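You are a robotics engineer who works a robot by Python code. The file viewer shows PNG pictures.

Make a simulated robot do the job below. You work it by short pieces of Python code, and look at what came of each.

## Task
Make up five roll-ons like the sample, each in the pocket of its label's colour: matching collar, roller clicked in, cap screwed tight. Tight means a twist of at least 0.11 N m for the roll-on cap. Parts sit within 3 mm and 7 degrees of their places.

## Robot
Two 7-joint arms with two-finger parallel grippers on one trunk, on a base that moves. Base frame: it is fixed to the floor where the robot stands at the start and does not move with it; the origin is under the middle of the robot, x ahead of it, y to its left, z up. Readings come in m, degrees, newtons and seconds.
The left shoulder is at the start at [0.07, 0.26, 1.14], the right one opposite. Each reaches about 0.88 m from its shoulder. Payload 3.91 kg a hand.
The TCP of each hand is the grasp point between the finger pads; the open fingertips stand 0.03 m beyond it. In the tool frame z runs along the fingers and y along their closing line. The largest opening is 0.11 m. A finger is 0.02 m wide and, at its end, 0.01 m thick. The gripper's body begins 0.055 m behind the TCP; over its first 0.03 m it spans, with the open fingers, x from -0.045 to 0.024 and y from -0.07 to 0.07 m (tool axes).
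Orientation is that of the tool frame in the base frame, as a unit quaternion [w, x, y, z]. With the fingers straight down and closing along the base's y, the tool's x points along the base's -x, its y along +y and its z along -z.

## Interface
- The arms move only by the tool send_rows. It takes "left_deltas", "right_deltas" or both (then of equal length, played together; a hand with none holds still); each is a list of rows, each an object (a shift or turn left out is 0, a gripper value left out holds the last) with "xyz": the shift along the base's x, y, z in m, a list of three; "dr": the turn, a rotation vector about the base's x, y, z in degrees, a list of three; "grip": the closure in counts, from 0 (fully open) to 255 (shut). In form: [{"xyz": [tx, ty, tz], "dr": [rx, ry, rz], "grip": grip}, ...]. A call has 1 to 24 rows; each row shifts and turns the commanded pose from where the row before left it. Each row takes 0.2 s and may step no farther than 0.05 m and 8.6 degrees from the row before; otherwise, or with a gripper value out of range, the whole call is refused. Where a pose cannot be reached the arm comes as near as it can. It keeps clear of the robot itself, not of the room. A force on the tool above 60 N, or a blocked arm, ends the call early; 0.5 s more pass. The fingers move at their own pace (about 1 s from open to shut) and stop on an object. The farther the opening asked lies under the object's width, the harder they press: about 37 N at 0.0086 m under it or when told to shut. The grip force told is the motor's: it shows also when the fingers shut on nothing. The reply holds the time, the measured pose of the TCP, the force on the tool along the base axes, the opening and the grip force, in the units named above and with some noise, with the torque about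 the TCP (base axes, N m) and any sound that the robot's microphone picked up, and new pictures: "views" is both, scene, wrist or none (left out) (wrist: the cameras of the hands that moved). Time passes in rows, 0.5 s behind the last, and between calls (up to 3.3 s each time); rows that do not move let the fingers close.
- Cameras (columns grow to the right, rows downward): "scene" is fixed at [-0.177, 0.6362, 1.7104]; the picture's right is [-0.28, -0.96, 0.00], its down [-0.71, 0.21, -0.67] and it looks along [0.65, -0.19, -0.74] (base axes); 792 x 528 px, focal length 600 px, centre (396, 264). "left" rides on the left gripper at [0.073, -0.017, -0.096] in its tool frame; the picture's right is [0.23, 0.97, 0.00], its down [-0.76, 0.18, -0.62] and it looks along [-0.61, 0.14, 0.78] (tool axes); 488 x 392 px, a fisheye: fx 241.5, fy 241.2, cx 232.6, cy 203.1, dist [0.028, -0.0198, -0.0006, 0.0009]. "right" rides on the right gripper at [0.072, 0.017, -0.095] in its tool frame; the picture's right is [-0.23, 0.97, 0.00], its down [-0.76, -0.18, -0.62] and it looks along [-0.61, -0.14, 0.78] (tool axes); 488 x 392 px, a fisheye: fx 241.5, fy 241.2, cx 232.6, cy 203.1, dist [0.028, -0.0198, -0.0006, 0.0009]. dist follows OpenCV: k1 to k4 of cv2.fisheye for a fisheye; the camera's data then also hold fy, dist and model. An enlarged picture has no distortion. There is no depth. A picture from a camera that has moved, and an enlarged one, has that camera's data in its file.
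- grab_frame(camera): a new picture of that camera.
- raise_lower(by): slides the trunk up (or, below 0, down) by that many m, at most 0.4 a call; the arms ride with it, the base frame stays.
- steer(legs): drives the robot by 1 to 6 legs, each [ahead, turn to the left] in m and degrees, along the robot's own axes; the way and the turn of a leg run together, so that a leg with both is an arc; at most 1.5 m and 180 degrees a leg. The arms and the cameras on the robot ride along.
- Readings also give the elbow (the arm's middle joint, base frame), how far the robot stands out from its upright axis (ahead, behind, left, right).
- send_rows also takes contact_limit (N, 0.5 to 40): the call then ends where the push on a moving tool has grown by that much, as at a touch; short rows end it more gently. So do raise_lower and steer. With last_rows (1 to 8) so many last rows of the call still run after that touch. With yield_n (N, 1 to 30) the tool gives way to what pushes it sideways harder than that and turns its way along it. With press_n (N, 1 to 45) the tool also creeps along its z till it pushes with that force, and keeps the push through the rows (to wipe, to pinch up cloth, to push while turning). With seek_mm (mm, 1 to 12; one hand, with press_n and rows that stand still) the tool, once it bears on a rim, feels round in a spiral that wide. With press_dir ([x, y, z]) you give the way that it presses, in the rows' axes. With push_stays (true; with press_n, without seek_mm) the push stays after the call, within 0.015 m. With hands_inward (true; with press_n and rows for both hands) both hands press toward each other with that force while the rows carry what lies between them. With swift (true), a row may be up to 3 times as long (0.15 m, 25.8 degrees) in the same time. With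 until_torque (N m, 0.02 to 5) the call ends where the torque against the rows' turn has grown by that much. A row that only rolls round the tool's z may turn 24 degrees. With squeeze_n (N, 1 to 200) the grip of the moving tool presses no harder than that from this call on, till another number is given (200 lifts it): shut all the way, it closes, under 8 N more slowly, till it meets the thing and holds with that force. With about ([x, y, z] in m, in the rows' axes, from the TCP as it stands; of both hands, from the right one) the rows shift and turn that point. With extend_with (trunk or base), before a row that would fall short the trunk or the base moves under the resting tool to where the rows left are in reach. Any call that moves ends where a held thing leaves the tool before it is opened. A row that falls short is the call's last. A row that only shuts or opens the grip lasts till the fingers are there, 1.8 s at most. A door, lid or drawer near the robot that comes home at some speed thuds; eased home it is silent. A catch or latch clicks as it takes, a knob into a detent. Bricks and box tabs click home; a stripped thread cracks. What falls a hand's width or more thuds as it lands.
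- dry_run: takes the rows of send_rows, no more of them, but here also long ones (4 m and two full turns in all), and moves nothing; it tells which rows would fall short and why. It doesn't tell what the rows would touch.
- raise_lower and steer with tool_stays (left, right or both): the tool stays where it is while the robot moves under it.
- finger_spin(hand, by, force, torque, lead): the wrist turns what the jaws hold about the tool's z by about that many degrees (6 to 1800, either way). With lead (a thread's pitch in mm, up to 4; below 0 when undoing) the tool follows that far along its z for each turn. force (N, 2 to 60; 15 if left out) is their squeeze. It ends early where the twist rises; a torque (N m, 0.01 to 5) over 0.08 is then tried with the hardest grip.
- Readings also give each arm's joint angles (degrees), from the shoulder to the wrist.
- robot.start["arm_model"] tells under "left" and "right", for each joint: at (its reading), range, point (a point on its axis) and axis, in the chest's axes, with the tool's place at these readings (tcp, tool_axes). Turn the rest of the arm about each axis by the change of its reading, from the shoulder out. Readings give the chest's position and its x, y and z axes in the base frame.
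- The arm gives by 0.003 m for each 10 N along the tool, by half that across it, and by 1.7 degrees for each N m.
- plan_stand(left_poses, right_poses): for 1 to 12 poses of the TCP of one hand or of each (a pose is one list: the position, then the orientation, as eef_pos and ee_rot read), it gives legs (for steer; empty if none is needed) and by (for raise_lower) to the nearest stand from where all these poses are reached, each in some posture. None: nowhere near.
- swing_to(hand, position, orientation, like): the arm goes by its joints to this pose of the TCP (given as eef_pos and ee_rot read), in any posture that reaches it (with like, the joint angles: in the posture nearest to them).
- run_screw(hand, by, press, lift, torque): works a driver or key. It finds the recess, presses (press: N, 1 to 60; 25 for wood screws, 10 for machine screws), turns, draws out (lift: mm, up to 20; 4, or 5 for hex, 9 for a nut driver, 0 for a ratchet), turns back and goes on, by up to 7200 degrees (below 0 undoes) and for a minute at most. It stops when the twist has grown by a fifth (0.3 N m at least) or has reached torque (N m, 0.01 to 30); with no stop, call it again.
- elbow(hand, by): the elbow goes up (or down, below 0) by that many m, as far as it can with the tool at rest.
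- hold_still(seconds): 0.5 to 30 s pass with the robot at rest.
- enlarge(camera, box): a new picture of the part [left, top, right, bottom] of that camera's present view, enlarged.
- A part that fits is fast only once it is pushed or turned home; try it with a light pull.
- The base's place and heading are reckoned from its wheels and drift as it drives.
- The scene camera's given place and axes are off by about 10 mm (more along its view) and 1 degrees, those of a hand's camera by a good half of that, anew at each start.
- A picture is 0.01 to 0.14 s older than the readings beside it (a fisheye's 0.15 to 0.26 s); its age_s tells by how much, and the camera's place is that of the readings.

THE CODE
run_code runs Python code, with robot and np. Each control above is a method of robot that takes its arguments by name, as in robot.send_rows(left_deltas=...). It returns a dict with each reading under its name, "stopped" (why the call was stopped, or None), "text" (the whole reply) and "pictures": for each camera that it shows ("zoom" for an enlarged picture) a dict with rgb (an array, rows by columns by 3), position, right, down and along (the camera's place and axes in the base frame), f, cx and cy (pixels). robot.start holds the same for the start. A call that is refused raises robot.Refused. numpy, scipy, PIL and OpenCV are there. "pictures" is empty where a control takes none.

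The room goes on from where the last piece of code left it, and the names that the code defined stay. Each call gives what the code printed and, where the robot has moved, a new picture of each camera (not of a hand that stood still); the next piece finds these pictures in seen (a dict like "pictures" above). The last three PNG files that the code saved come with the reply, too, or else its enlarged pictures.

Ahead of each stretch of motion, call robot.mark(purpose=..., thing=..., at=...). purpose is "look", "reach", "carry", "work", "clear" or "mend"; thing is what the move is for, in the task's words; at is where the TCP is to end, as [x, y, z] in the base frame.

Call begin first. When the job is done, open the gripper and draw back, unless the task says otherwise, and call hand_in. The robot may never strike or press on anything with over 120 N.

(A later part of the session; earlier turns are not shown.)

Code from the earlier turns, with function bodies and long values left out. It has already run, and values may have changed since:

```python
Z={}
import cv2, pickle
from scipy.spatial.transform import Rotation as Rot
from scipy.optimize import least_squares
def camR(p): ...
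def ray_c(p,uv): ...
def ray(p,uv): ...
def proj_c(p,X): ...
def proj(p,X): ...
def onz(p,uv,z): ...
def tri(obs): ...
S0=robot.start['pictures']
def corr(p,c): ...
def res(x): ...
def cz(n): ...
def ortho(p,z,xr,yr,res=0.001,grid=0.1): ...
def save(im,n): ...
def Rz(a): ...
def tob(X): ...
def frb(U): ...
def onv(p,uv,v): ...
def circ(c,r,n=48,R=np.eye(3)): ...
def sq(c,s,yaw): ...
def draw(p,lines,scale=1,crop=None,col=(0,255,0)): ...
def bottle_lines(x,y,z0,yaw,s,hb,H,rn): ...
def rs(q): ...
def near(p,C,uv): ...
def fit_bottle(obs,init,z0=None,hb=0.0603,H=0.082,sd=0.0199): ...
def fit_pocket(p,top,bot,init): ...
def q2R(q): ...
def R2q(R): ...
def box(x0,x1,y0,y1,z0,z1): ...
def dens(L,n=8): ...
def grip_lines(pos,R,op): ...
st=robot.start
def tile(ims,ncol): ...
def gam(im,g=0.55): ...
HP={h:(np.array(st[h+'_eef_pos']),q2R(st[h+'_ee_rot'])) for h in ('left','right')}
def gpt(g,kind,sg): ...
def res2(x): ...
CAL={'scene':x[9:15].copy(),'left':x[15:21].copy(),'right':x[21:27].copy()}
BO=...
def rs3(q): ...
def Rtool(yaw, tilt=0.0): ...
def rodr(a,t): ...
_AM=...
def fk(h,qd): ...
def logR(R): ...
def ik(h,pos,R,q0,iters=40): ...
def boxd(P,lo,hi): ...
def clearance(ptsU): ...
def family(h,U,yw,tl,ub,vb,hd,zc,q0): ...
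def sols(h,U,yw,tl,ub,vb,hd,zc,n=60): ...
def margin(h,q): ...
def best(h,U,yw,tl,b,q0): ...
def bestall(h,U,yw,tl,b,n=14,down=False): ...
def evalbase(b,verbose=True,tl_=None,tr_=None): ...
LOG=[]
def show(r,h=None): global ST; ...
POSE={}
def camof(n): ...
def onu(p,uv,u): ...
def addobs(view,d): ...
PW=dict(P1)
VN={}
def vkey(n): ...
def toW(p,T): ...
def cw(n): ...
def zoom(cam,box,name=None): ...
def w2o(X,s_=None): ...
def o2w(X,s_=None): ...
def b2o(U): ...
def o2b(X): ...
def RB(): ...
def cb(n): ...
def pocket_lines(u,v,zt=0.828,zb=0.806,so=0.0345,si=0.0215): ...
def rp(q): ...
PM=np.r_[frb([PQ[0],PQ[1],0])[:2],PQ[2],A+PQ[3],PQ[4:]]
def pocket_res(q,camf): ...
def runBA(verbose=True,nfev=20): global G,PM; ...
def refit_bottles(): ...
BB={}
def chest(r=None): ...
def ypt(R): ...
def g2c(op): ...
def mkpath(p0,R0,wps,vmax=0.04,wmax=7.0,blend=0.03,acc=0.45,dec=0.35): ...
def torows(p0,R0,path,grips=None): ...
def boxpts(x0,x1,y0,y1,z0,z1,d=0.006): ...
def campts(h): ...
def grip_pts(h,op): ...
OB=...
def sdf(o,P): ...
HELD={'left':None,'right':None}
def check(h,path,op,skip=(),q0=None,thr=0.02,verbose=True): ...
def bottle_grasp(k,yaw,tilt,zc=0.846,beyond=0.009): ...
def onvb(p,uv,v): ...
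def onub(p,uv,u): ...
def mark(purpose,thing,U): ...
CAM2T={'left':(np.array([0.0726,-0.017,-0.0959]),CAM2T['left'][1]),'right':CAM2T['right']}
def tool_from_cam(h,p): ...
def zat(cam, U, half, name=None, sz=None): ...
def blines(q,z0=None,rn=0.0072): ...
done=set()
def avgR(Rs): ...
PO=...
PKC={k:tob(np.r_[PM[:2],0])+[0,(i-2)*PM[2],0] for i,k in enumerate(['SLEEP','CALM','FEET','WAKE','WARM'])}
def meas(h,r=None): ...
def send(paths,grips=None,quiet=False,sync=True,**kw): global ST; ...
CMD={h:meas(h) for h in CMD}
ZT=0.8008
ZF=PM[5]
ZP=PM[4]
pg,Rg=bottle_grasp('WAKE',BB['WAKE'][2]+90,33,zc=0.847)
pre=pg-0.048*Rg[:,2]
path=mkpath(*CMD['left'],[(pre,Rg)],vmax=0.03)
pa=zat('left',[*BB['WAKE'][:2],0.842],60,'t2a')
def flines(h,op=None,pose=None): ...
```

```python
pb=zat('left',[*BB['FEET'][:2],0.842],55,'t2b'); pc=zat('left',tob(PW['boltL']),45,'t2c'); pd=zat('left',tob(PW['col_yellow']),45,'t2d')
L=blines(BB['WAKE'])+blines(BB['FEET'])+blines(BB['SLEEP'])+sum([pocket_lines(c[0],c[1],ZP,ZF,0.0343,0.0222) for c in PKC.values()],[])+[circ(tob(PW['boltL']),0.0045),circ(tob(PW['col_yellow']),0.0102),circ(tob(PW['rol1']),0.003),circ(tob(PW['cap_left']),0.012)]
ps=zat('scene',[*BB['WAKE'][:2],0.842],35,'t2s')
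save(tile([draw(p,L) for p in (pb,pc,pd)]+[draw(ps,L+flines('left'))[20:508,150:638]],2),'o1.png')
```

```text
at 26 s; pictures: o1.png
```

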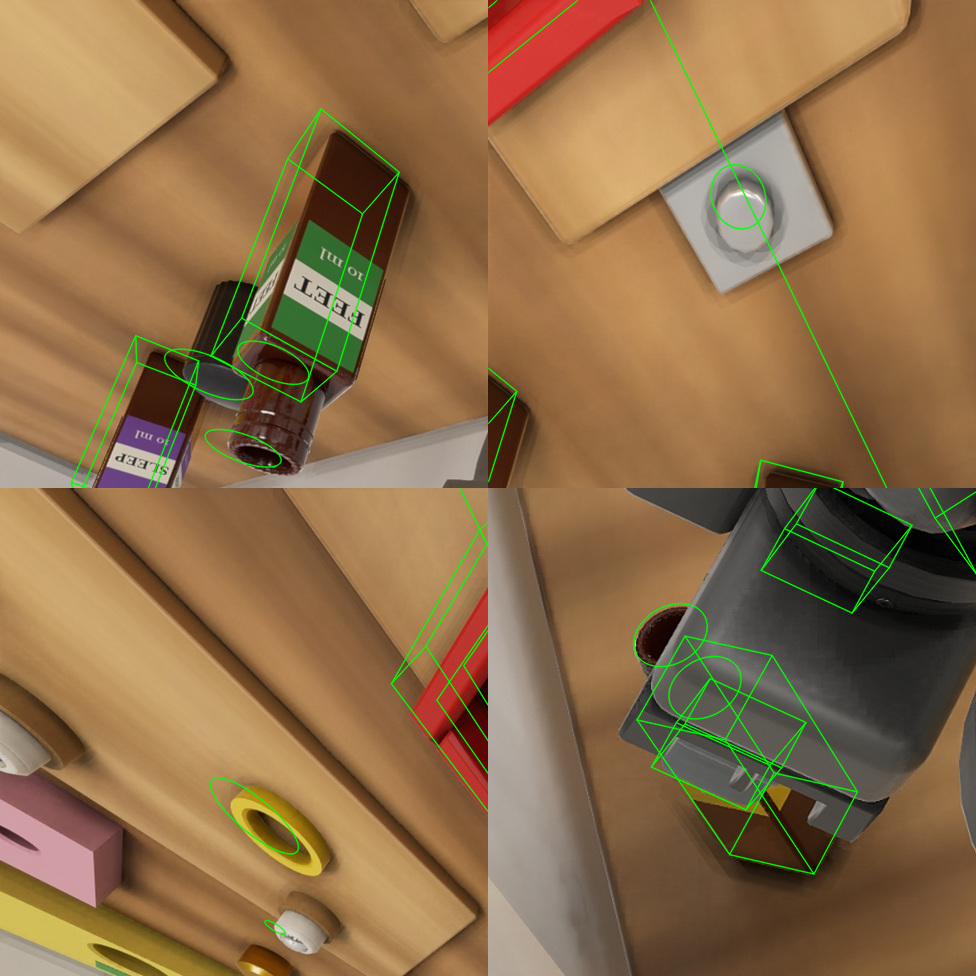

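```python
def pnp(obs,sp=0.004,sr=0.015,verbose=True):
    # obs: (view, U point, uv, sigma)
    views={o[0] for o in obs}
    for n in views: VN.pop(n,None)
    def rf(c):
        r=[]
        for n in views: VN[n]=c
        P={n:cb(n) for n in views}
        for n,U,uv,sg in obs: r+=list((proj(P[n],np.asarray(U,float))-uv)/sg)
        return np.r_[r,c[:3]/sp,c[3:]/sr]
    s=least_squares(rf,np.zeros(6),x_scale=0.01,loss='soft_l1'); rf(s.x)
    if verbose: print('pnp',s.x,'res',s.fun[:-6].round(1),'sd',np.sqrt(np.diag(np.linalg.inv(s.jac.T@s.jac))))
    return s.x
def true_tool(n):
    h=camof(n); p=cb(n); R0=CAM2T[h][1]; t=CAM2T[h][0]+R0@CAL[h][:3]; Rc=R0@Rot.from_rotvec(CAL[h][3:]).as_matrix()
    R=camR(p)@Rc.T; return p['position']-R@t,R
def bc(k,sx,sy,z): return np.r_[BB[k][:2],ZT+z]+Rz(np.radians(BB[k][2]))@[sx*0.00995,sy*0.00995,0]
for sx in (1,-1):
    for sy in (1,-1): print(sx,sy,proj(cb('t2a'),bc('WAKE',sx,sy,0)),proj(cb('t2b'),bc('FEET',sx,sy,0)))
obs=[('t2a',tob(PW['WAKE']),(235.5,449),1.5),('t2b',tob(PW['FEET']),(265,457),1.5),('t2b',tob(PW['cap_left']),(221,383),3),('t2c',tob(PW['boltL']),(257,219),2),('t2d',tob(PW['col_yellow']),(275,339),2),('t2d',tob(PW['rol1']),(296,447),3),
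('t2a',bc('WAKE',1,-1,0),(240,78),2),('t2a',bc('WAKE',-1,-1,0),(331,99),2),('t2b',bc('FEET',-1,-1,0),(333,128),2),('t2b',bc('FEET',-1,1,0),(411,186),2)]
c=pnp(obs); t=true_tool('t2a'); print('true',t[0],ypt(t[1]),'\ncmd ',pre,ypt(Rg),'\ncam ',CMD['left'][0],ypt(CMD['left'][1]),'\nread',o2b(ST['left_eef_pos']),ypt(RB().T@q2R(ST['left_ee_rot'])))
ch,Rc=chest(); p,R,_,_=fk('left',ST['left_joint angles']); print('fk',Rc@p+ch,ypt(Rc@R)); print(ST['text'])
```

```text
1 1 [217.5859 134.9566] [362.6377 213.8311]
1 -1 [232.3083  66.2558] [287.7773 158.7437]
-1 1 [300.1077 155.6162] [399.1675 172.1436]
-1 -1 [322.9022  90.1598] [321.0551 108.9003]
pnp [-0.0032  0.0004 -0.0036  0.0036  0.0006  0.0136] res [-0.7  0.1 -0.4 -0.1  1.   1.1  2.   0.1 -0.1  4.3 -2.2  1.3  0.3 -0.4 -0.8  0.1  1.  -1.3 -0.2 -0.3] sd [0.0011 0.0011 0.0007 0.0063 0.0055 0.0036]
true [0.5181 0.7686 0.9059] [49.85 32.69  0.22] 
cmd  [0.5171 0.7716 0.9049] [50. 33.  0.] 
cam  [0.5172 0.7729 0.9043] [50.1  33.01 -0.48] 
read [0.5169 0.7718 0.9044] [50.26 33.02 -0.42]
fk [0.5172 0.7728 0.9048] [50.2  32.99 -0.52]
t: 25.9
left_eef_pos: [0.3305, 0.8624, 0.9044]
left_ee_rot: [0.245, -0.497, 0.82, 0.144]
left_ft_force: [-1.1, -0.1, -0.3]
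left_torque: [0.03, -0.02, -0.03]
left_opening: 0.0353
left_grip_force: 0.2
left_joint angles: [-3.6, 26.6, -8.7, 112.0, 10.9, -83.7, 45.8]
left_elbow: [-0.0241, 0.724, 1.0178]
right_eef_pos: [0.4992, 0.2668, 0.9748]
right_ee_rot: [0.238, -0.367, 0.899, 0.024]
right_ft_force: [0.7, 0.0, 0.6]
right_torque: [0.04, 0.01, 0.02]
right_opening: 0.1099
right_grip_force: 0.0
right_joint angles: [-5.0, 10.2, -20.2, 134.9, 0.8, -99.8, -0.6]
right_elbow: [0.24, 0.0258, 0.9853]
left joints allow a turn about the tool's z of: [330.0, -230.0]
trunk travel left (down, up): [-0.871, 0.069]
robot x, y, heading: [0.0623, 0.2966, 21.7]
stands out: [0.495, 0.284, 0.5, 0.383]
chest position: [0.0612, 0.2993, 1.3608]
chest axes: [[0.9298, 0.3681, -0.0002], [-0.3681, 0.9298, -0.0002], [0.0001, 0.0003, 1.0]]
at 26 s; pictures: none, as the robot has not moved
```

```python
def hold(s=0.5):
    global ST
    ST=robot.hold_still(seconds=s); return ST
hold(); t=meas('left'); print(t[0],ypt(t[1]),o2b(ST['left_eef_pos'])); CMD['left']=t
pa=zat('left',[*BB['WAKE'][:2],0.842],60,'t2a'); pb=zat('left',[*BB['FEET'][:2],0.842],55,'t2b'); pc=zat('left',tob(PW['boltL']),45,'t2c'); pd=zat('left',tob(PW['col_yellow']),45,'t2d')
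save(tile([draw(p,L+flines('left')) for p in (pa,pb,pc,pd)],2),'o1.png')
```

```text
[0.5171 0.7731 0.9041] [50.03 33.08 -0.4 ] [0.5169 0.772  0.9042]
at 26 s; pictures: scene, o1.png
```

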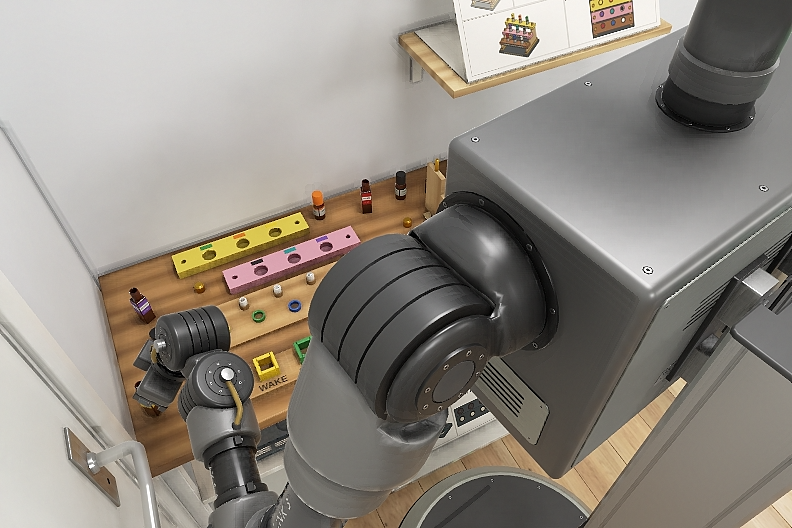

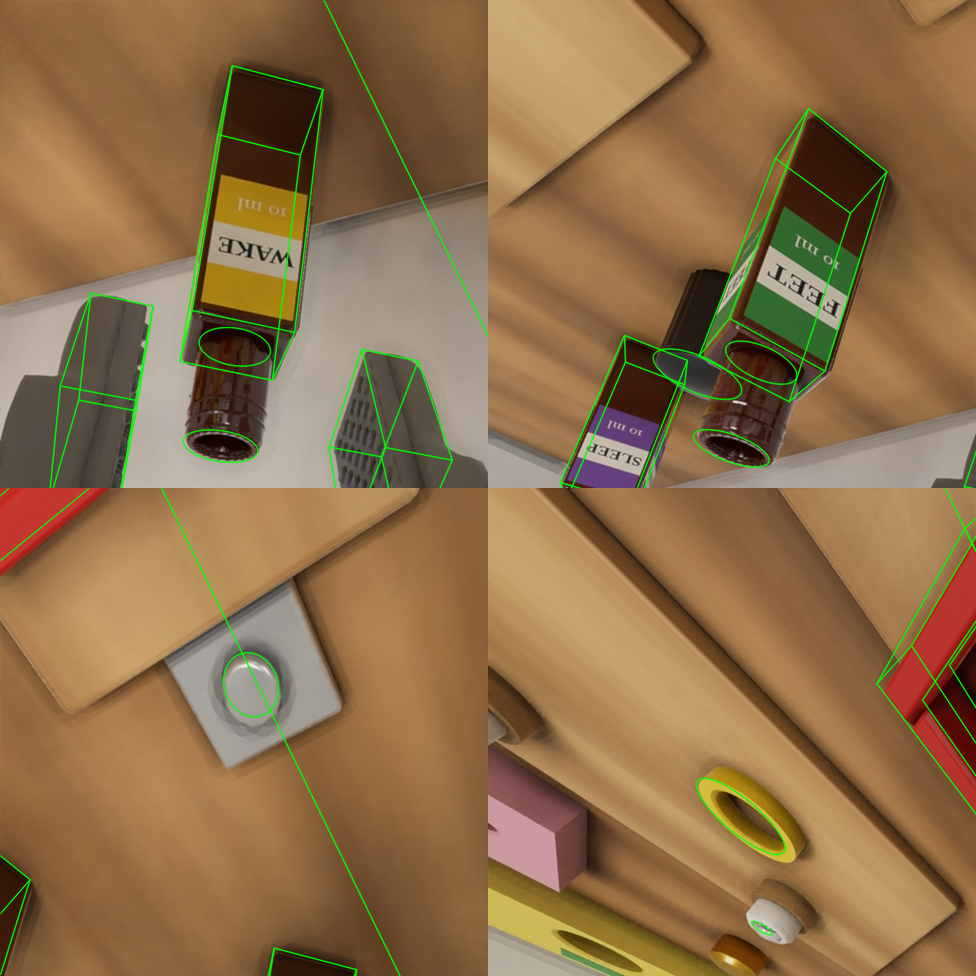

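```python
def go(h,wps,grips=None,settle=2,op=None,skip=(),dry=False,vmax=0.04,wmax=7.0,blend=0.03,**kw):
    path=mkpath(*CMD[h],wps,vmax=vmax,wmax=wmax,blend=blend)
    if op is not None: check(h,path,op,skip)
    if dry: return path
    g=None
    if grips: g={h:{(k if k>=0 else len(path)+k):v for k,v in grips.items()}}
    return send({h:path+[path[-1]]*settle},g,**kw)
def grip(h,count,**kw):
    global ST
    ST=robot.send_rows(**{h+'_deltas':[{'grip':int(count)}]},**kw); print('open',ST[h+'_opening'],'gf',ST[h+'_grip_force'],'F',(RB().T@ST[h+'_ft_force']).round(1),[l for l in ST['text'].split('\n') if not l.startswith(('left_','right_','t:','trunk travel','robot x','stands out','chest '))]); return ST
path=mkpath(*CMD['left'],[(pg,Rg)],vmax=0.014); check('left',path,0.0353,skip=('WAKE',))
r=send({'left':path})
if not r['stopped']:
    grip('left',255,squeeze_n=20)
    CMD['left']=meas('left'); print(CMD['left'][0]-pg,ypt(CMD['left'][1]))
    pa=zat('left',[*BB['WAKE'][:2],0.842],75,'t3a'); save(draw(pa,blines(BB['WAKE'])+flines('left'),2),'o1.png')
```

```text
left rows 5 ik err 0.0001 joint margin (np.float64(32.5), 0, array([ -3.,  26.,  -9., 111.,  11., -82.,  45.])) end q [ -2.  24.  -7. 102.   9. -76.  44.] elbow [0.158 0.697 1.013] 
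  near: {'finger/wall': (0.0077, 4), 'body/wall': (0.0166, 4)}
left U [0.5339 0.7912 0.864 ] ypt [50.03 32.88  0.17] err mm [-0.  -0.4 -0.6] deg [0.02 0.2  0.03] read-cam [ 0.1 -0.9  1.3] 
  F [0.1 0.8 0. ] T [-0.   -0.02 -0.01] open 0.0353 gf 0.1 q [-1.4, 24.2, -7.2, 101.8, 9.2, -76.1, 44.1] elbow [0.161 0.697 1.013] chest z 1.3609
t 27.6 stopped: None ["left joints allow a turn about the tool's z of: [360.0, -150.0]"]
open 0.0201 gf 18.4 F [-0.3  0.3  1. ] ["left joints allow a turn about the tool's z of: [360.0, -150.0]"]
[ 0.0001 -0.0001 -0.0009] [50.02 32.87  0.15]
at 29 s; pictures: scene, left, o1.png
```

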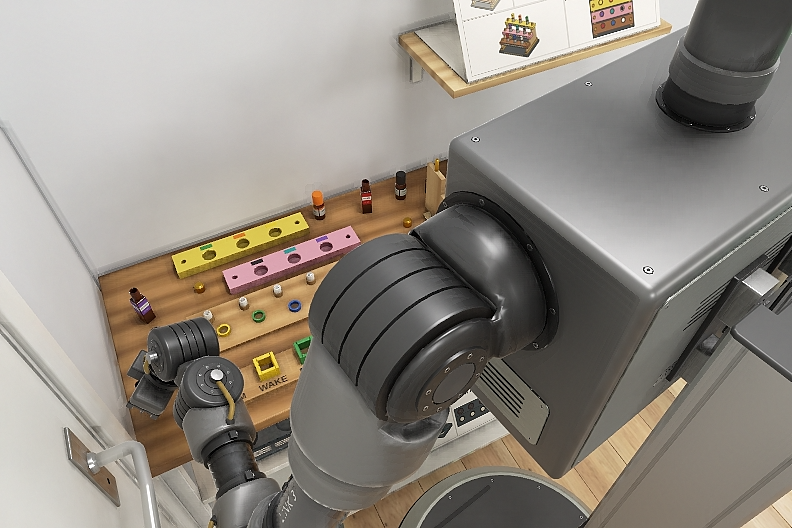

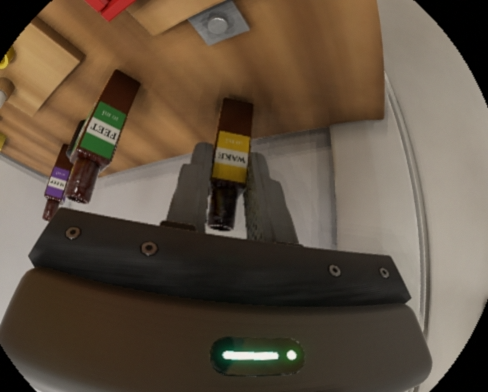

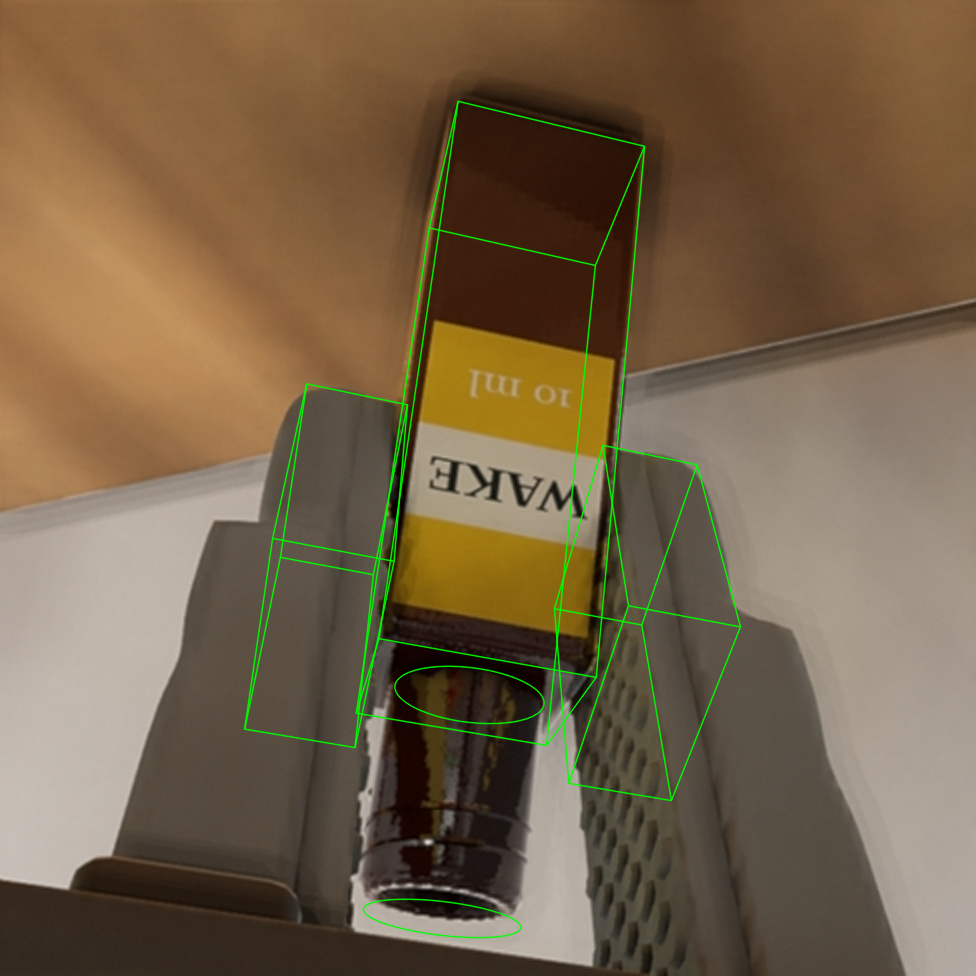

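```python
INH={}
def set_bottle_inhand(h,k):
    p,R=CMD[h]; tl=ypt(R)[1]; d=R.T@(np.r_[BB[k][:2],ZT]-p); d[1]=0
    INH[h]=(d,tl); Rt=Rtool(0,tl)
    HELD[h]=np.vstack([boxpts(-.01,.01,-.01,.01,0,0.06),boxpts(-.007,.007,-.007,.007,0.06,0.082)])@Rt+d
    OB.pop(k,None); print('in hand',d,tl)
def bottle_pose(h,U,yaw):
    d,tl=INH[h]; R=Rtool(yaw,tl); return np.array(U)-R@d,R
set_bottle_inhand('left','WAKE')
p0,R0=CMD['left']
hov=bottle_pose('left',[*PKC['WAKE'][:2],ZP+0.008],0)
w=[(p0+[-0.004,-0.008,0.05],R0,0.02),(hov[0]+[0,0.01,0.018],hov[1],0.02),hov]
mark('carry','WAKE bottle',bottle_pose('left',[*PKC['WAKE'][:2],ZF],0)[0])
path=go('left',w,op=0.02,dry=True,vmax=0.035)
```

```text
in hand [0.0245 0.     0.0591] 32.87
left rows 11 ik err 0.0002 joint margin (np.float64(1.0), 7, array([ -1., -22.,  31., 123.,  -8., -83., -29.])) end q [   5.  -22.   15.  120.   82.  -83. -114.] elbow [0.243 0.423 1.011] 
  near: {'held/pkWAKE': (0.009, 10), 'finger/wall': (0.0152, 0), 'held/table': (0.0161, 0), 'body/wall': (0.0191, 0)}
at 29 s; pictures: none, as the robot has not moved
```

```python
def jpath(h,path,q0=None,sub=4,p0=None):
    q=np.array(ST[h+'_joint angles'] if q0 is None else q0); c,Rc=chest(); pp,Rp=p0 or CMD[h]
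    for p,R in path:
        rv=logR(R@Rp.T)
        for s_ in np.arange(1,sub+1)/sub:
            q,e,pts=ik(h,Rc.T@(pp+(p-pp)*s_-c),Rc.T@cv2.Rodrigues(rv*s_)[0]@Rp,q)
        pp,Rp=p,R; print(p.round(3),ypt(R),q.round(0),'%.4f'%e,(Rc@pts[3]+c).round(3))
jpath('left',path)
print(robot.dry_run(left_deltas=torows(*CMD['left'],path))['text'])
```

```text
[0.533 0.789 0.879] [50.02 32.87  0.15] [ -2.  24.  -7. 104.   9. -79.  44.] 0.0000 [0.158 0.699 1.014]
[0.53  0.783 0.906] [49.43 32.87  0.15] [ -2.  25.  -6. 109.   9. -83.  43.] 0.0001 [0.157 0.701 1.015]
[0.528 0.764 0.915] [44.1  32.87  0.13] [ -3.  22.  -3. 113.   6. -84.  38.] 0.0002 [0.15  0.685 1.008]
[0.525 0.742 0.916] [37.26 32.86  0.11] [ -5.  17.   1. 116.   1. -82.  31.] 0.0000 [0.143 0.653 0.997]
[0.522 0.72  0.917] [30.42 32.86  0.09] [ -6.  10.   7. 118.  -5. -81.  23.] 0.0000 [0.142 0.61  0.987]
[0.52  0.698 0.919] [23.58 32.86  0.07] [ -6.   0.  15. 120. -12. -81.  12.] 0.0000 [0.15  0.552 0.981]
[0.517 0.676 0.92 ] [16.74 32.86  0.05] [ -4. -12.  26. 122. -20. -82.  -2.] 0.0001 [0.175 0.483 0.987]
[0.514 0.654 0.921] [ 9.9  32.86  0.03] [ -1. -22.  31. 123.  -8. -83. -29.] 0.0002 [0.201 0.423 1.004]
[0.512 0.632 0.923] [ 3.06 32.87  0.01] [ -2. -22.  20. 124.  28. -85. -62.] 0.0001 [0.201 0.418 1.005]
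[0.51  0.618 0.915] [ 0.01 32.87  0.  ] [ -1. -22.  16. 123.  45. -85. -79.] 0.0001 [0.205 0.417 1.006]
[0.51  0.612 0.905] [-0.   32.87  0.  ] [   5.  -22.   15.  120.   82.  -83. -114.] 0.0002 [0.242 0.423 1.011]
every row is in reach
at 29 s; pictures: scene
```

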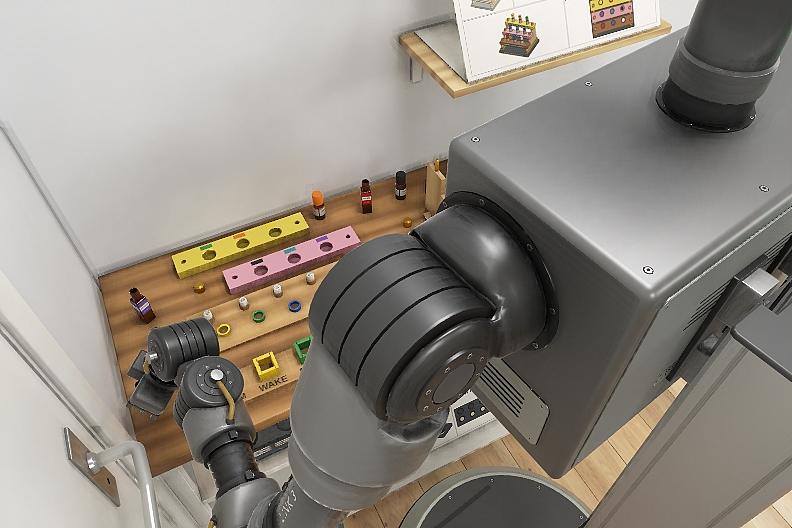

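```python
ch,Rc=chest(); HD=np.degrees(np.arctan2(Rc[1,0],Rc[0,0])); print(ch,HD)
def famshow(h,U,yw,tl,zc,seeds=([0,0,0,120,0,-85,0],[10,-10,25,110,0,-85,-30],[10,10,-25,110,0,-85,30],[40,0,0,60,0,-70,0])):
    for q0 in seeds:
        fam=family(h,U,yw,tl,ch[0],ch[1],HD,zc,q0)
        if fam and fam[0][0][1]<90: break
    if not fam: print('  zc',zc,'NONE'); return
    i=int(np.argmin([abs(q[4]) for q,P in fam])); j=int(np.argmax([margin(h,q) for q,P in fam])); c=clearance(fam[j][1])
    print('  zc',zc,'J5~0:',fam[i][0].round(0),' best:',fam[j][0].round(0),fam[j][1][3].round(2),min(c,key=c.get),round(min(c.values()),3))
def tcp_for(U,yw,tl): return np.array(U)-0.021*Rtool(yw,tl)[:,2]
for n,U,yw,tl in [('pWAKE',(.522,.612,.888),0,33),('pWAKE low',(.522,.612,.858),0,33),('FEET',(.596,.743,.847),14.6,15),('pFEET',(.522,.54,.888),0,15),('SLEEP',(.732,.772,.847),27,22),('pSLEEP',(.522,.397,.888),0,22),('WARM',(.808,.295,.847),-17,22),('WARM',(.808,.295,.847),-17,30),('pWARM',(.522,.684,.888),0,22),('pWARM',(.522,.684,.888),0,30)]:
    print(n,yw,tl)
    for zc in (1.26,1.31,1.36,1.41): famshow('left',tcp_for(U,yw,tl),yw,tl,zc)
```

```text
[0.1357 0.2771 1.3608] 9.534117203904701
pWAKE 0 33
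  zc 1.26 J5~0: [  -0.  -19.   19.  136.   -0. -102.  -34.]  best: [  -2.  -10.    9.  136.   11. -102.  -32.] [0.19 0.49 0.89] table 0.074
  zc 1.31 J5~0: [ -3. -22.  21. 130.   6. -91. -44.]  best: [ -4.   8. -16. 130.  60. -92. -50.] [0.16 0.59 0.93] table 0.085
  zc 1.36 J5~0: [   4.  -22.   15.  120.   79.  -83. -111.]  best: [   4.  -22.   15.  120.   79.  -83. -111.] [0.24 0.42 1.01] table 0.105
  zc 1.41 J5~0: [  62.   47. -125.  114.   -0.  -56.  105.]  best: [-11.  13.   1. 114. -37. -64.  34.] [0.11 0.62 1.04] handle 0.069
pWAKE low 0 33
  zc 1.26 J5~0: [ -2. -22.  22. 133.   1. -95. -39.]  best: [ -5.  -6.   2. 133.  25. -95. -39.] [0.16 0.51 0.88] table 0.06
  zc 1.31 J5~0: [ -4. -22.  17. 125.  26. -86. -61.]  best: [ -3.  -6.  -4. 124.  70. -88. -78.] [0.18 0.5  0.93] table 0.067
  zc 1.36 J5~0: [  71.   45. -135.  118.   -1.  -57.  113.]  best: [ -9.  12.   5. 117. -49. -67.  43.] [0.12 0.62 0.99] handle 0.059
  zc 1.41 J5~0: [  46.   50. -106.  109.    0.  -53.   92.]  best: [-12.  16.  -5. 109. -25. -59.  29.] [0.1  0.64 1.05] handle 0.076
FEET 14.6 15
  zc 1.26 J5~0: [  18.    2.   19.  105.   -3. -108.  -12.]  best: [  18.    2.   19.  105.   -3. -108.  -12.] [0.3  0.59 0.91] table 0.006
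  zc 1.31 J5~0: [ 15.   1.  19.  99.  -2. -99. -13.]  best: [ 15.   1.  19.  99.  -2. -99. -13.] [0.29 0.58 0.95] table 0.028
  zc 1.36 J5~0: [ 14.   1.  19.  92.  -0. -91. -14.]  best: [ 17.   2.  31.  87. -56. -90.  30.] [0.29 0.6  1.01] handle 0.017
  zc 1.41 J5~0: [ 13.   1.  20.  84.   1. -82. -15.]  best: [  60.   46. -100.   80.  -42.  -24.  122.] [0.36 0.83 1.26] wall -0.061
pFEET 0 15
  zc 1.26 NONE
  zc 1.31 J5~0: [   1.   -1.  -10.  125.   -2. -112.    1.]  best: [   1.   -1.  -10.  125.   -2. -112.    1.] [0.2  0.54 0.93] table 0.075
  zc 1.36 J5~0: [  -2.    0.  -10.  119.   -1. -102.    2.]  best: [  -2.    0.  -10.  119.   -1. -102.    2.] [0.18 0.54 0.98] table 0.09
  zc 1.41 J5~0: [ -4.   1. -10. 112.  -2. -92.   2.]  best: [ -4.   1. -10. 112.  -2. -92.   2.] [0.16 0.55 1.03] table 0.103
SLEEP 27 22
  zc 1.26 J5~0: [ 33.   8.   6.  77.   4. -89.   5.]  best: [  84.   37. -111.   71.  -51.  -14.  142.] [0.44 0.8  1.21] wall -0.03
  zc 1.31 J5~0: [ 31.   7.   7.  71.   5. -81.   3.]  best: [ 34.  17.   1.  66. -43. -76.  53.] [0.37 0.69 1.03] handle 0.014
  zc 1.36 J5~0: [ 31.   9.   5.  62.  -6. -72.  15.]  best: [ 34.  19.  -9.  58. -36. -65.  54.] [0.37 0.7  1.08] handle 0.003
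  zc 1.41 J5~0: [ 32.   9.   3.  51.  -4. -61.  15.]  best: [ 36.  20. -18.  47. -30. -54.  54.] [0.38 0.7  1.14] handle 0.024
pSLEEP 0 22
  zc 1.26 NONE
  zc 1.31 J5~0: [   9.    7.  -45.  122.   -6. -106.   41.]  best: [   9.    7.  -45.  122.   -6. -106.   41.] [0.24 0.58 0.94] table 0.074
  zc 1.36 J5~0: [  9.  11. -50. 116.  -3. -97.  45.]  best: [  9.  11. -50. 116.  -3. -97.  45.] [0.23 0.61 0.99] table 0.089
  zc 1.41 J5~0: [ 10.  14. -55. 109.   2. -88.  45.]  best: [ 10.  14. -55. 109.   2. -88.  45.] [0.23 0.62 1.05] handle 0.083
WARM -17 22
  zc 1.26 J5~0: [ 45. -21. -25.  49.  -5. -76.  11.]  best: [ 61. -15. -49.  34. -51. -53.  70.] [0.5  0.48 1.11] table 0.078
  zc 1.31 J5~0: [ 46. -21. -26.  39.  -5. -66.  13.]  best: [ 55. -17. -42.  30. -34. -55.  50.] [0.48 0.47 1.13] table 0.078
  zc 1.36 NONE
  zc 1.41 NONE
WARM -17 30
  zc 1.26 J5~0: [ 40. -18. -29.  58.  -6. -71.  14.]  best: [ 62.  -8. -68.  48. -50. -43.  88.] [0.5  0.52 1.1 ] table 0.065
  zc 1.31 J5~0: [ 38. -20. -26.  49.   4. -62.   2.]  best: [ 58. -10. -69.  41. -41. -40.  79.] [0.49 0.51 1.13] table 0.065
  zc 1.36 J5~0: [ 40. -21. -25.  36.   3. -50.   3.]  best: [ 52. -14. -58.  30. -26. -40.  56.] [0.47 0.48 1.15] table 0.065
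  zc 1.41 NONE
pWARM 0 22
  zc 1.26 NONE
  zc 1.31 J5~0: [   7.  -13.   30.  123.   -4. -106.  -37.]  best: [   7.  -13.   30.  123.   -4. -106.  -37.] [0.25 0.49 0.94] handle 0.06
  zc 1.36 J5~0: [  5. -16.  33. 117.  -6. -97. -39.]  best: [  1.  -3.  11. 116.  38. -98. -57.] [0.2  0.54 0.98] handle 0.06
  zc 1.41 J5~0: [  3. -16.  31. 109.   5. -87. -49.]  best: [  6. -10.  17. 106.  62. -88. -90.] [0.24 0.5  1.04] handle 0.06
pWARM 0 30
  zc 1.26 J5~0: [  11.  -17.   34.  131.    2. -109.  -48.]  best: [   7.  -10.   24.  131.   15. -109.  -48.] [0.24 0.5  0.89] handle 0.05
  zc 1.31 J5~0: [  7. -19.  35. 125.   9. -99. -56.]  best: [   2.   -7.   16.  125.   36. -100.  -62.] [0.21 0.51 0.93] handle 0.05
  zc 1.36 J5~0: [  7. -22.  35. 118.  26. -91. -74.]  best: [  5.  -9.  15. 116.  70. -93. -95.] [0.23 0.51 0.99] handle 0.05
  zc 1.41 J5~0: [  71.   53. -134.  111.   -2.  -43.  108.]  best: [ -3.  37. -12. 109. -47. -53.  66.] [0.14 0.77 1.1 ] handle -0.026
at 29 s; pictures: none, as the robot has not moved
```

```python
hov=bottle_pose('left',[*PKC['WAKE'][:2],ZP+0.008],90); fin=bottle_pose('left',[*PKC['WAKE'][:2],ZF],90)
w=[(p0+[-0.004,-0.008,0.05],R0,0.02),(hov[0]+[0,0.01,0.018],hov[1],0.02),hov,fin]
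path=go('left',w,op=0.02,dry=True,vmax=0.035,skip=('pkWAKE','pkboard')); jpath('left',path)
print('--- trunk up 0.06')
ST0=ST; ST=dict(ST); ST['chest position']=(np.array(ST0['chest position'])+[0,0,0.06]).tolist(); C0=CMD['left']; CMD['left']=(p0+[0,0,0.06],R0)
hov=bottle_pose('left',[*PKC['WAKE'][:2],ZP+0.008],0); fin=bottle_pose('left',[*PKC['WAKE'][:2],ZF],0)
path=go('left',[(hov[0]+[0,0.01,0.018],hov[1],0.02),hov,fin],op=0.02,dry=True,vmax=0.035,skip=('pkWAKE','pkboard')); jpath('left',path)
ST=ST0; CMD['left']=C0
```

```text
left rows 11 ik err 0.0380 joint margin (np.float64(1.0), 6, array([  16.,   28.,  -41.,  111.,    0., -114.,  106.])) end q [  16.   21.  -44.  101.   -5. -114.  123.] elbow [0.272 0.692 1.029] 
  near: {'upper/handle': (-0.0371, 4), 'fore/handle': (-0.0221, 4), 'upper/wall': (-0.0043, 4), 'fore/wall': (0.0107, 4), 'held/table': (0.013, 10), 'finger/wall': (0.015, 0), 'body/wall': (0.019, 0)}
[0.533 0.789 0.878] [50.02 32.87  0.15] [ -2.  24.  -7. 104.   9. -78.  44.] 0.0000 [0.158 0.699 1.014]
[0.531 0.783 0.904] [50.4  32.88  0.15] [ -1.  25.  -7. 109.  10. -84.  44.] 0.0001 [0.159 0.706 1.017]
[0.529 0.762 0.915] [54.89 32.88  0.13] [  2.  32. -19. 112.  14. -90.  55.] 0.0000 [0.17  0.74  1.035]
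[0.528 0.735 0.916] [61.29 32.88  0.11] [  8.  36. -32. 112.  16. -96.  71.] 0.0000 [0.194 0.764 1.052]
[0.526 0.707 0.918] [67.68 32.89  0.08] [  13.   36.  -41.  112.   15. -103.   83.] 0.0000 [0.22  0.766 1.058]
[0.525 0.68  0.919] [74.08 32.88  0.06] [  17.   34.  -47.  112.   14. -110.   93.] 0.0000 [0.244 0.757 1.057]
[0.524 0.652 0.921] [80.47 32.88  0.03] [  16.   28.  -41.  111.    0. -114.  106.] 0.0061 [0.248 0.723 1.037]
[0.522 0.624 0.922] [86.87 32.87  0.01] [  11.   23.  -33.  109.  -13. -114.  118.] 0.0351 [0.248 0.726 1.039]
[0.522 0.603 0.909] [90.   32.87  0.  ] [  12.   22.  -36.  106.  -13. -114.  124.] 0.0379 [0.255 0.712 1.033]
[0.522 0.601 0.887] [90.   32.87  0.  ] [  14.   20.  -38.  103.  -13. -114.  126.] 0.0209 [0.266 0.701 1.031]
[0.522 0.601 0.876] [90.   32.87  0.  ] [  16.   21.  -44.  101.   -5. -114.  123.] 0.0100 [0.272 0.692 1.029]
--- trunk up 0.06
left rows 11 ik err 0.0000 joint margin (np.float64(30.3), 7, array([-10.,   9.,   8., 114., -42., -66.,  34.])) end q [-12.  11.  -1. 107. -24. -58.  21.] elbow [0.101 0.606 1.051] 
  near: {'held/table': (0.013, 10)}
[0.533 0.782 0.924] [47.15 32.87  0.14] [ -2.  23.  -6. 103.   7. -75.  43.] 0.0000 [0.153 0.692 1.071]
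[0.53  0.762 0.924] [41.4  32.86  0.12] [ -4.  22.  -5. 105.   3. -74.  40.] 0.0001 [0.142 0.681 1.067]
[0.527 0.741 0.924] [35.02 32.86  0.1 ] [ -6.  20.  -3. 108.  -3. -72.  38.] 0.0001 [0.133 0.667 1.062]
[0.524 0.719 0.923] [28.64 32.86  0.08] [ -8.  17.  -0. 109.  -9. -71.  36.] 0.0001 [0.125 0.652 1.058]
[0.521 0.698 0.923] [22.25 32.86  0.07] [ -9.  15.   2. 111. -17. -69.  34.] 0.0001 [0.119 0.637 1.055]
[0.518 0.676 0.923] [15.87 32.86  0.05] [-10.  13.   5. 112. -25. -68.  34.] 0.0001 [0.115 0.624 1.052]
[0.515 0.654 0.923] [ 9.49 32.86  0.03] [-10.  11.   6. 113. -34. -67.  34.] 0.0001 [0.114 0.615 1.051]
[0.512 0.633 0.923] [ 3.1  32.87  0.01] [-10.  10.   7. 114. -42. -66.  35.] 0.0001 [0.115 0.611 1.05 ]
[0.51  0.615 0.909] [-0.   32.87  0.  ] [-11.  11.   3. 112. -35. -63.  30.] 0.0001 [0.107 0.611 1.051]
[0.51  0.612 0.887] [-0.   32.87  0.  ] [-12.  12.  -1. 109. -26. -60.  24.] 0.0002 [0.102 0.612 1.052]
[0.51  0.612 0.876] [-0.   32.87  0.  ] [-12.  12.  -2. 107. -24. -58.  22.] 0.0000 [0.101 0.613 1.052]
at 29 s; pictures: none, as the robot has not moved
```

```python
def trunk(by,**kw):
    global ST
    ST=robot.raise_lower(by=by,**kw); LOG.append({k:v for k,v in ST.items() if k!='pictures'})
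    for h in CMD: CMD[h]=meas(h)
    print('trunk',ST['chest position'],ST['stopped'],{h:(CMD[h][0],ST[h+'_opening']) for h in CMD},[l for l in ST['text'].split('\n') if not l.startswith(('left_','right_','t:','trunk travel','robot x','stands out','chest '))])
trunk(0.055)
r=go('left',[(hov[0]+[0,0.01,0.018],hov[1],0.02),hov],op=0.02,vmax=0.035)
def held_bottle_lines(h,pose=None):
    p,R=pose or CMD[h]; d,tl=INH[h]; Rt=Rtool(0,tl)
    return [(np.asarray(l)@Rt+d)@R.T+p for l in bottle_lines(0,0,0,0,0.0199,0.0603,0.0822,0.0072)]
def pk_lines(k): return pocket_lines(PKC[k][0],PKC[k][1],ZP,ZF,0.0343,0.0222)
pa=zat('left',[*PKC['WAKE'][:2],0.86],85,'t4a'); save(np.hstack([draw(pa,[],1.6),draw(pa,held_bottle_lines('left')+pk_lines('WAKE'),1.6)]),'o1.png')
```

```text
trunk [0.0607, 0.2974, 1.4158] None {'left': (array([0.534 , 0.79  , 0.9206]), 0.0201), 'right': (array([0.5575, 0.1542, 1.0304]), 0.1099)} []
left rows 10 ik err 0.0000 joint margin (np.float64(29.7), 7, array([ -9.,   8.,  10., 114., -46., -67.,  36.])) end q [-11.   9.   5. 112. -36. -64.  28.] elbow [0.108 0.596 1.043] 
  near: {'held/pkWAKE': (0.009, 9)}
left U [0.512  0.6117 0.9039] ypt [ 0.29 33.03 -0.18] err mm [ 1.7 -0.7 -1.2] deg [-0.18 -0.16  0.29] read-cam [-1.3  1.9 -0.2] 
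  F [-0.3 -0.4 -0.3] T [-0.02  0.   -0.01] open 0.0201 gf 18.6 q [-11.5, 9.9, 3.8, 112.6, -35.3, -63.7, 29.1] elbow [0.106 0.602 1.043] chest z 1.415
t 32.9 stopped: None ["left joints allow a turn about the tool's z of: [260.0, -50.0]"]
at 33 s; pictures: scene, right, left, o1.png
```

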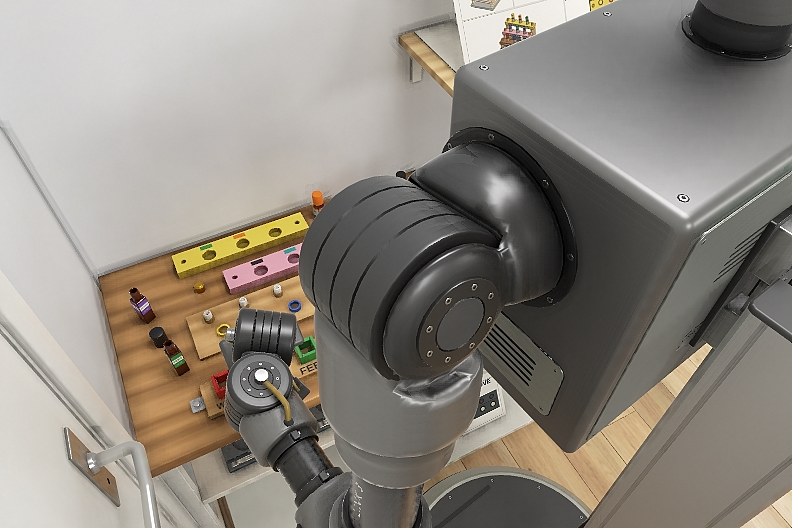

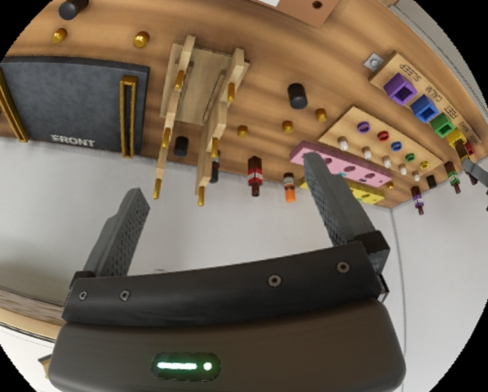

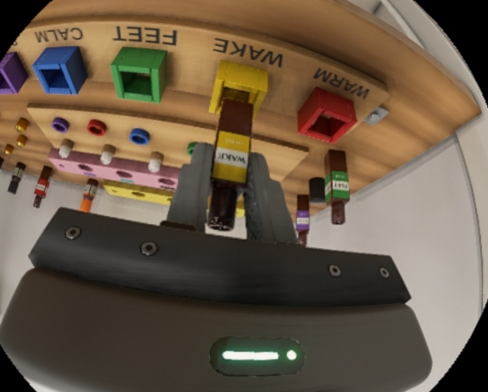

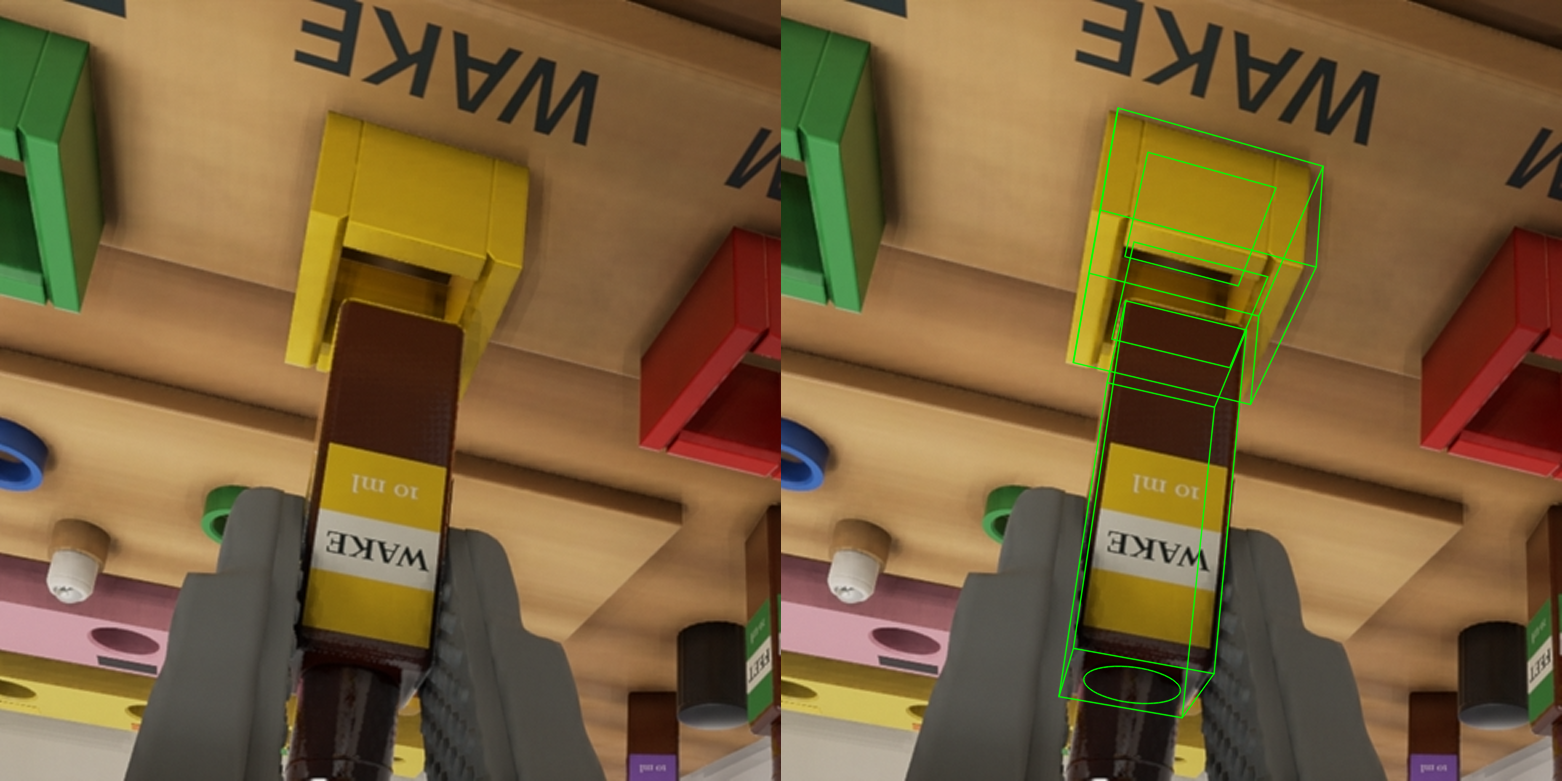

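```python
def steps(h,ds,R=None,p0=None):
    p,R0=p0 or CMD[h]; out=[]
    for d in ds: p=p+np.array(d,float); out.append((p,R0 if R is None else R))
    return out
def down(dists): return [[0,0,-d] for d in dists]
print('base z',(CMD['left'][0]+CMD['left'][1]@INH['left'][0]))
path=steps('left',[[-0.0011,-0.001,-0.002]]+down([0.004,0.005,0.005,0.005,0.003,0.002]+[0.001]*5),R=hov[1])
r=send({'left':path},contact_limit=4)
print('base',(CMD['left'][0]+CMD['left'][1]@INH['left'][0]))
```

```text
base z [0.5236 0.6115 0.841 ]
left U [0.5096 0.6112 0.8762] ypt [-0.12 33.23  0.23] err mm [-1.3  0.5  3.2] deg [ 0.23 -0.36 -0.12] read-cam [-0.2  0.9  1.4] 
  F [ 0.6 -0.2  0.1] T [ 0.01 -0.04  0.02] open 0.0201 gf 18.4 q [-12.6, 11.0, -0.6, 108.0, -24.3, -58.9, 21.4] elbow [0.098 0.608 1.044] chest z 1.4149
t 35.9 stopped: stopped in row 12 (left hand): the force on the tool changed by as much as was asked; the commanded pose now lies on the row's line, as far along as the tool got ["left joints allow a turn about the tool's z of: [280.0, -60.0]", "stopped in row 12 (left hand): the force on the tool changed by as much as was asked; the commanded pose now lies on the row's line, as far along as the tool got"]
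base [0.5214 0.6114 0.8133]
at 36 s; pictures: scene, left
```

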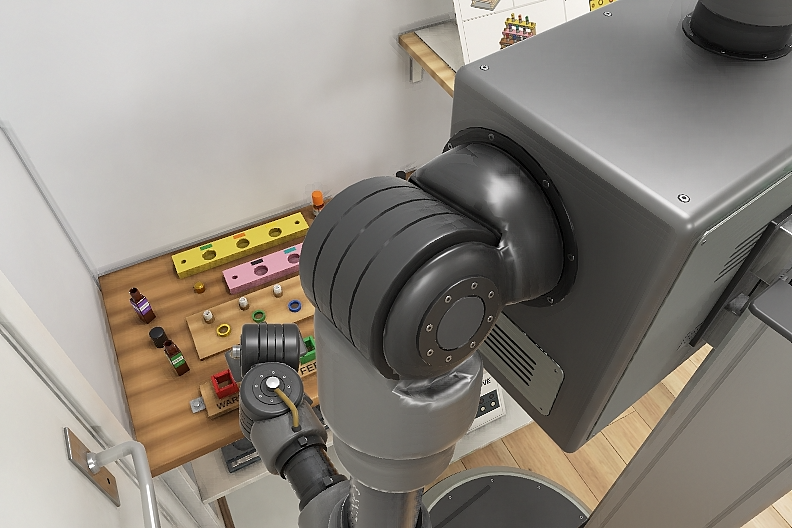

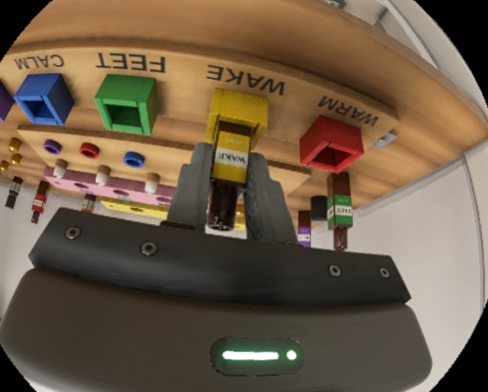

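```python
def placed(h,k):
    HELD[h]=None; OB['in'+k]=('b',[PKC[k][0]-.011,PKC[k][1]-.011,0.79],[PKC[k][0]+.011,PKC[k][1]+.011,0.873]); OB['neck'+k]=('c',PKC[k][:2],0.0085,0.895)
placed('left','WAKE')
p0,R0=CMD['left']
pg,Rg=bottle_grasp('FEET',BB['FEET'][2],14,zc=0.846,beyond=0.010); pre=pg-0.055*Rg[:,2]
w=[(p0-0.07*R0[:,2]+[0,0,0.005],R0,0.015),(pre+[-0.01,-0.015,0.02],Rg,0.02),(pre,Rg)]
path=go('left',w,op=0.038,dry=True,vmax=0.035); jpath('left',path)
```

```text
left rows 9 ik err 0.0001 joint margin (np.float64(1.0), 3, array([ -2.,  15.,  10., 116., -83., -69.,  77.])) end q [ 28.  40. -30.  85. -76. -49. 104.] elbow [0.288 0.797 1.162] 
  near: {'upper/wall': (-0.034, 6), 'fore/wall': (-0.019, 6), 'finger/inWAKE': (0.0069, 0), 'upper/handle': (0.009, 4), 'finger/neckWAKE': (0.0094, 0), 'finger/FEET': (0.0106, 8), 'wrist/wall': (0.0115, 8)}
[0.502 0.611 0.889] [-0.12 33.23  0.23] [-14.  11.   1. 111. -28. -61.  24.] 0.0001 [0.093 0.606 1.047]
[0.486 0.611 0.915] [-0.12 33.23  0.23] [-15.  11.   5. 117. -39. -64.  32.] 0.0000 [0.085 0.605 1.048]
[0.476 0.616 0.938] [ 0.54 32.36  0.11] [-12.  12.  10. 122. -60. -67.  51.] 0.0001 [0.099 0.616 1.047]
[0.497 0.64  0.939] [ 3.72 28.22 -0.31] [ -2.  15.  10. 116. -83. -69.  77.] 0.0001 [0.158 0.65  1.051]
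[0.519 0.666 0.939] [ 7.09 23.84 -0.51] [  8.  31. -10. 110. -83. -62. 100.] 0.0000 [0.203 0.746 1.097]
[0.541 0.691 0.939] [10.46 19.47 -0.44] [ 18.  38. -21. 103. -83. -55. 110.] 0.0000 [0.245 0.784 1.134]
[0.563 0.717 0.938] [13.77 15.16 -0.13] [ 27.  40. -30.  93. -83. -50. 113.] 0.0000 [0.281 0.8   1.161]
[0.574 0.732 0.928] [14.66 14.    0.  ] [ 28.  40. -30.  87. -80. -49. 108.] 0.0001 [0.288 0.798 1.163]
[0.579 0.738 0.919] [14.66 14.    0.  ] [ 28.  40. -30.  85. -76. -49. 104.] 0.0000 [0.288 0.797 1.162]
at 36 s; pictures: none, as the robot has not moved
```

```python
def tochest(p,R):
    c,Rc=chest(); return Rc.T@(p-c),Rc.T@R
def fromq(h,q):
    c,Rc=chest(); p,R,_,_=fk(h,q); return Rc@p+c,Rc@R
def ik5(h,p,R,q0,j5=0.0,iters=80):
    # IK with the fifth joint drawn to j5
    pos,Rr=tochest(p,R); q=np.array(q0,float); lim=_AM[h][5]
    def rf(q):
        pp,Rc,_,_=fk(h,q); return np.r_[(pos-pp)*1000,300*logR(Rr@Rc.T),(q[4]-j5)*0.01,np.maximum(0,8-np.minimum(q-lim[:,0],lim[:,1]-q))*0.1]
    s=least_squares(rf,np.clip(q,lim[:,0]+1,lim[:,1]-1),bounds=(lim[:,0],lim[:,1])); return s.x,np.linalg.norm(s.fun[:6])
def simq(h,path,q0=None,p0=None,sub=3):
    q=np.array(ST[h+'_joint angles'] if q0 is None else q0); pp,Rp=p0 or CMD[h]; out=[]
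    c,Rc=chest()
    for p,R in path:
        rv=logR(R@Rp.T)
        for s_ in np.arange(1,sub+1)/sub: q,e,pts=ik(h,Rc.T@(pp+(p-pp)*s_-c),Rc.T@cv2.Rodrigues(rv*s_)[0]@Rp,q)
        pp,Rp=p,R; out.append(q)
    return np.array(out)
def jwps(h,a,qa,b,qb,n=5):
    # poses between a and b: positions straight, orientations from the joint-space line
    return [(a[0]+(b[0]-a[0])*s_,fromq(h,qa+(qb-qa)*s_)[1],0.05) for s_ in np.arange(1,n)/n]
a=(p0-0.07*R0[:,2]+[0,0,0.005],R0); qa=simq('left',[a])[-1]
b=(pre+[-0.01,-0.015,0.02],Rg); qb,e=ik5('left',*b,[14,1,20,88,0,-85,-15]); print(qa,qb,e)
w=[a+(0.015,)]+jwps('left',a,qa,b,qb)+[b+(0.02,),(pre,Rg)]
path=go('left',w,op=0.038,dry=True,vmax=0.035); jpath('left',path)
```

```text
[-14.3056  11.15     9.4192 122.8993 -56.2424 -66.2648  47.405 ] [ 10.6633   0.0744  18.0629  99.4084  -0.7661 -95.9419 -12.2816] 8.350542430091171e-07
left rows 10 ik err 0.0002 joint margin (np.float64(19.2), 7, array([ 13.,  -4.,  31.,  99., -44., -96.,  16.])) end q [ 15.   0.  30.  91. -42. -92.  17.] elbow [0.28  0.582 1.057] 
  near: {'finger/inWAKE': (0.0069, 0), 'finger/neckWAKE': (0.0093, 0), 'finger/FEET': (0.0106, 9)}
[0.502 0.611 0.888] [-0.12 33.23  0.23] [-13.  11.   1. 111. -28. -61.  24.] 0.0001 [0.094 0.606 1.047]
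[0.488 0.611 0.913] [-0.12 33.23  0.23] [-15.  11.   5. 117. -38. -64.  31.] 0.0000 [0.086 0.605 1.048]
[0.475 0.613 0.936] [ 0.46 33.14  0.67] [-14.  11.   8. 122. -52. -67.  44.] 0.0001 [0.087 0.61  1.049]
[0.489 0.631 0.94 ] [ 4.82 32.47  3.9 ] [-13.  12.   4. 121. -36. -72.  34.] 0.0001 [0.093 0.615 1.048]
[0.509 0.654 0.939] [ 9.48 29.95  6.4 ] [ -9.  15.   0. 118. -30. -77.  35.] 0.0000 [0.12  0.635 1.049]
[0.529 0.678 0.939] [12.76 25.38  6.71] [ -3.   7.  10. 112. -35. -84.  30.] 0.0000 [0.166 0.597 1.039]
[0.548 0.7   0.939] [14.29 19.91  4.6 ] [  5.   0.  21. 106. -38. -91.  21.] 0.0000 [0.22  0.565 1.041]
[0.565 0.719 0.938] [14.59 15.1   0.92] [ 12.  -3.  30.  99. -38. -96.  13.] 0.0000 [0.269 0.556 1.051]
[0.575 0.732 0.927] [14.66 14.    0.  ] [ 14.  -1.  30.  94. -38. -94.  13.] 0.0001 [0.278 0.57  1.055]
[0.579 0.738 0.919] [14.66 14.    0.  ] [ 14.   0.  29.  91. -38. -92.  13.] 0.0000 [0.278 0.58  1.056]
at 36 s; pictures: none, as the robot has not moved
```

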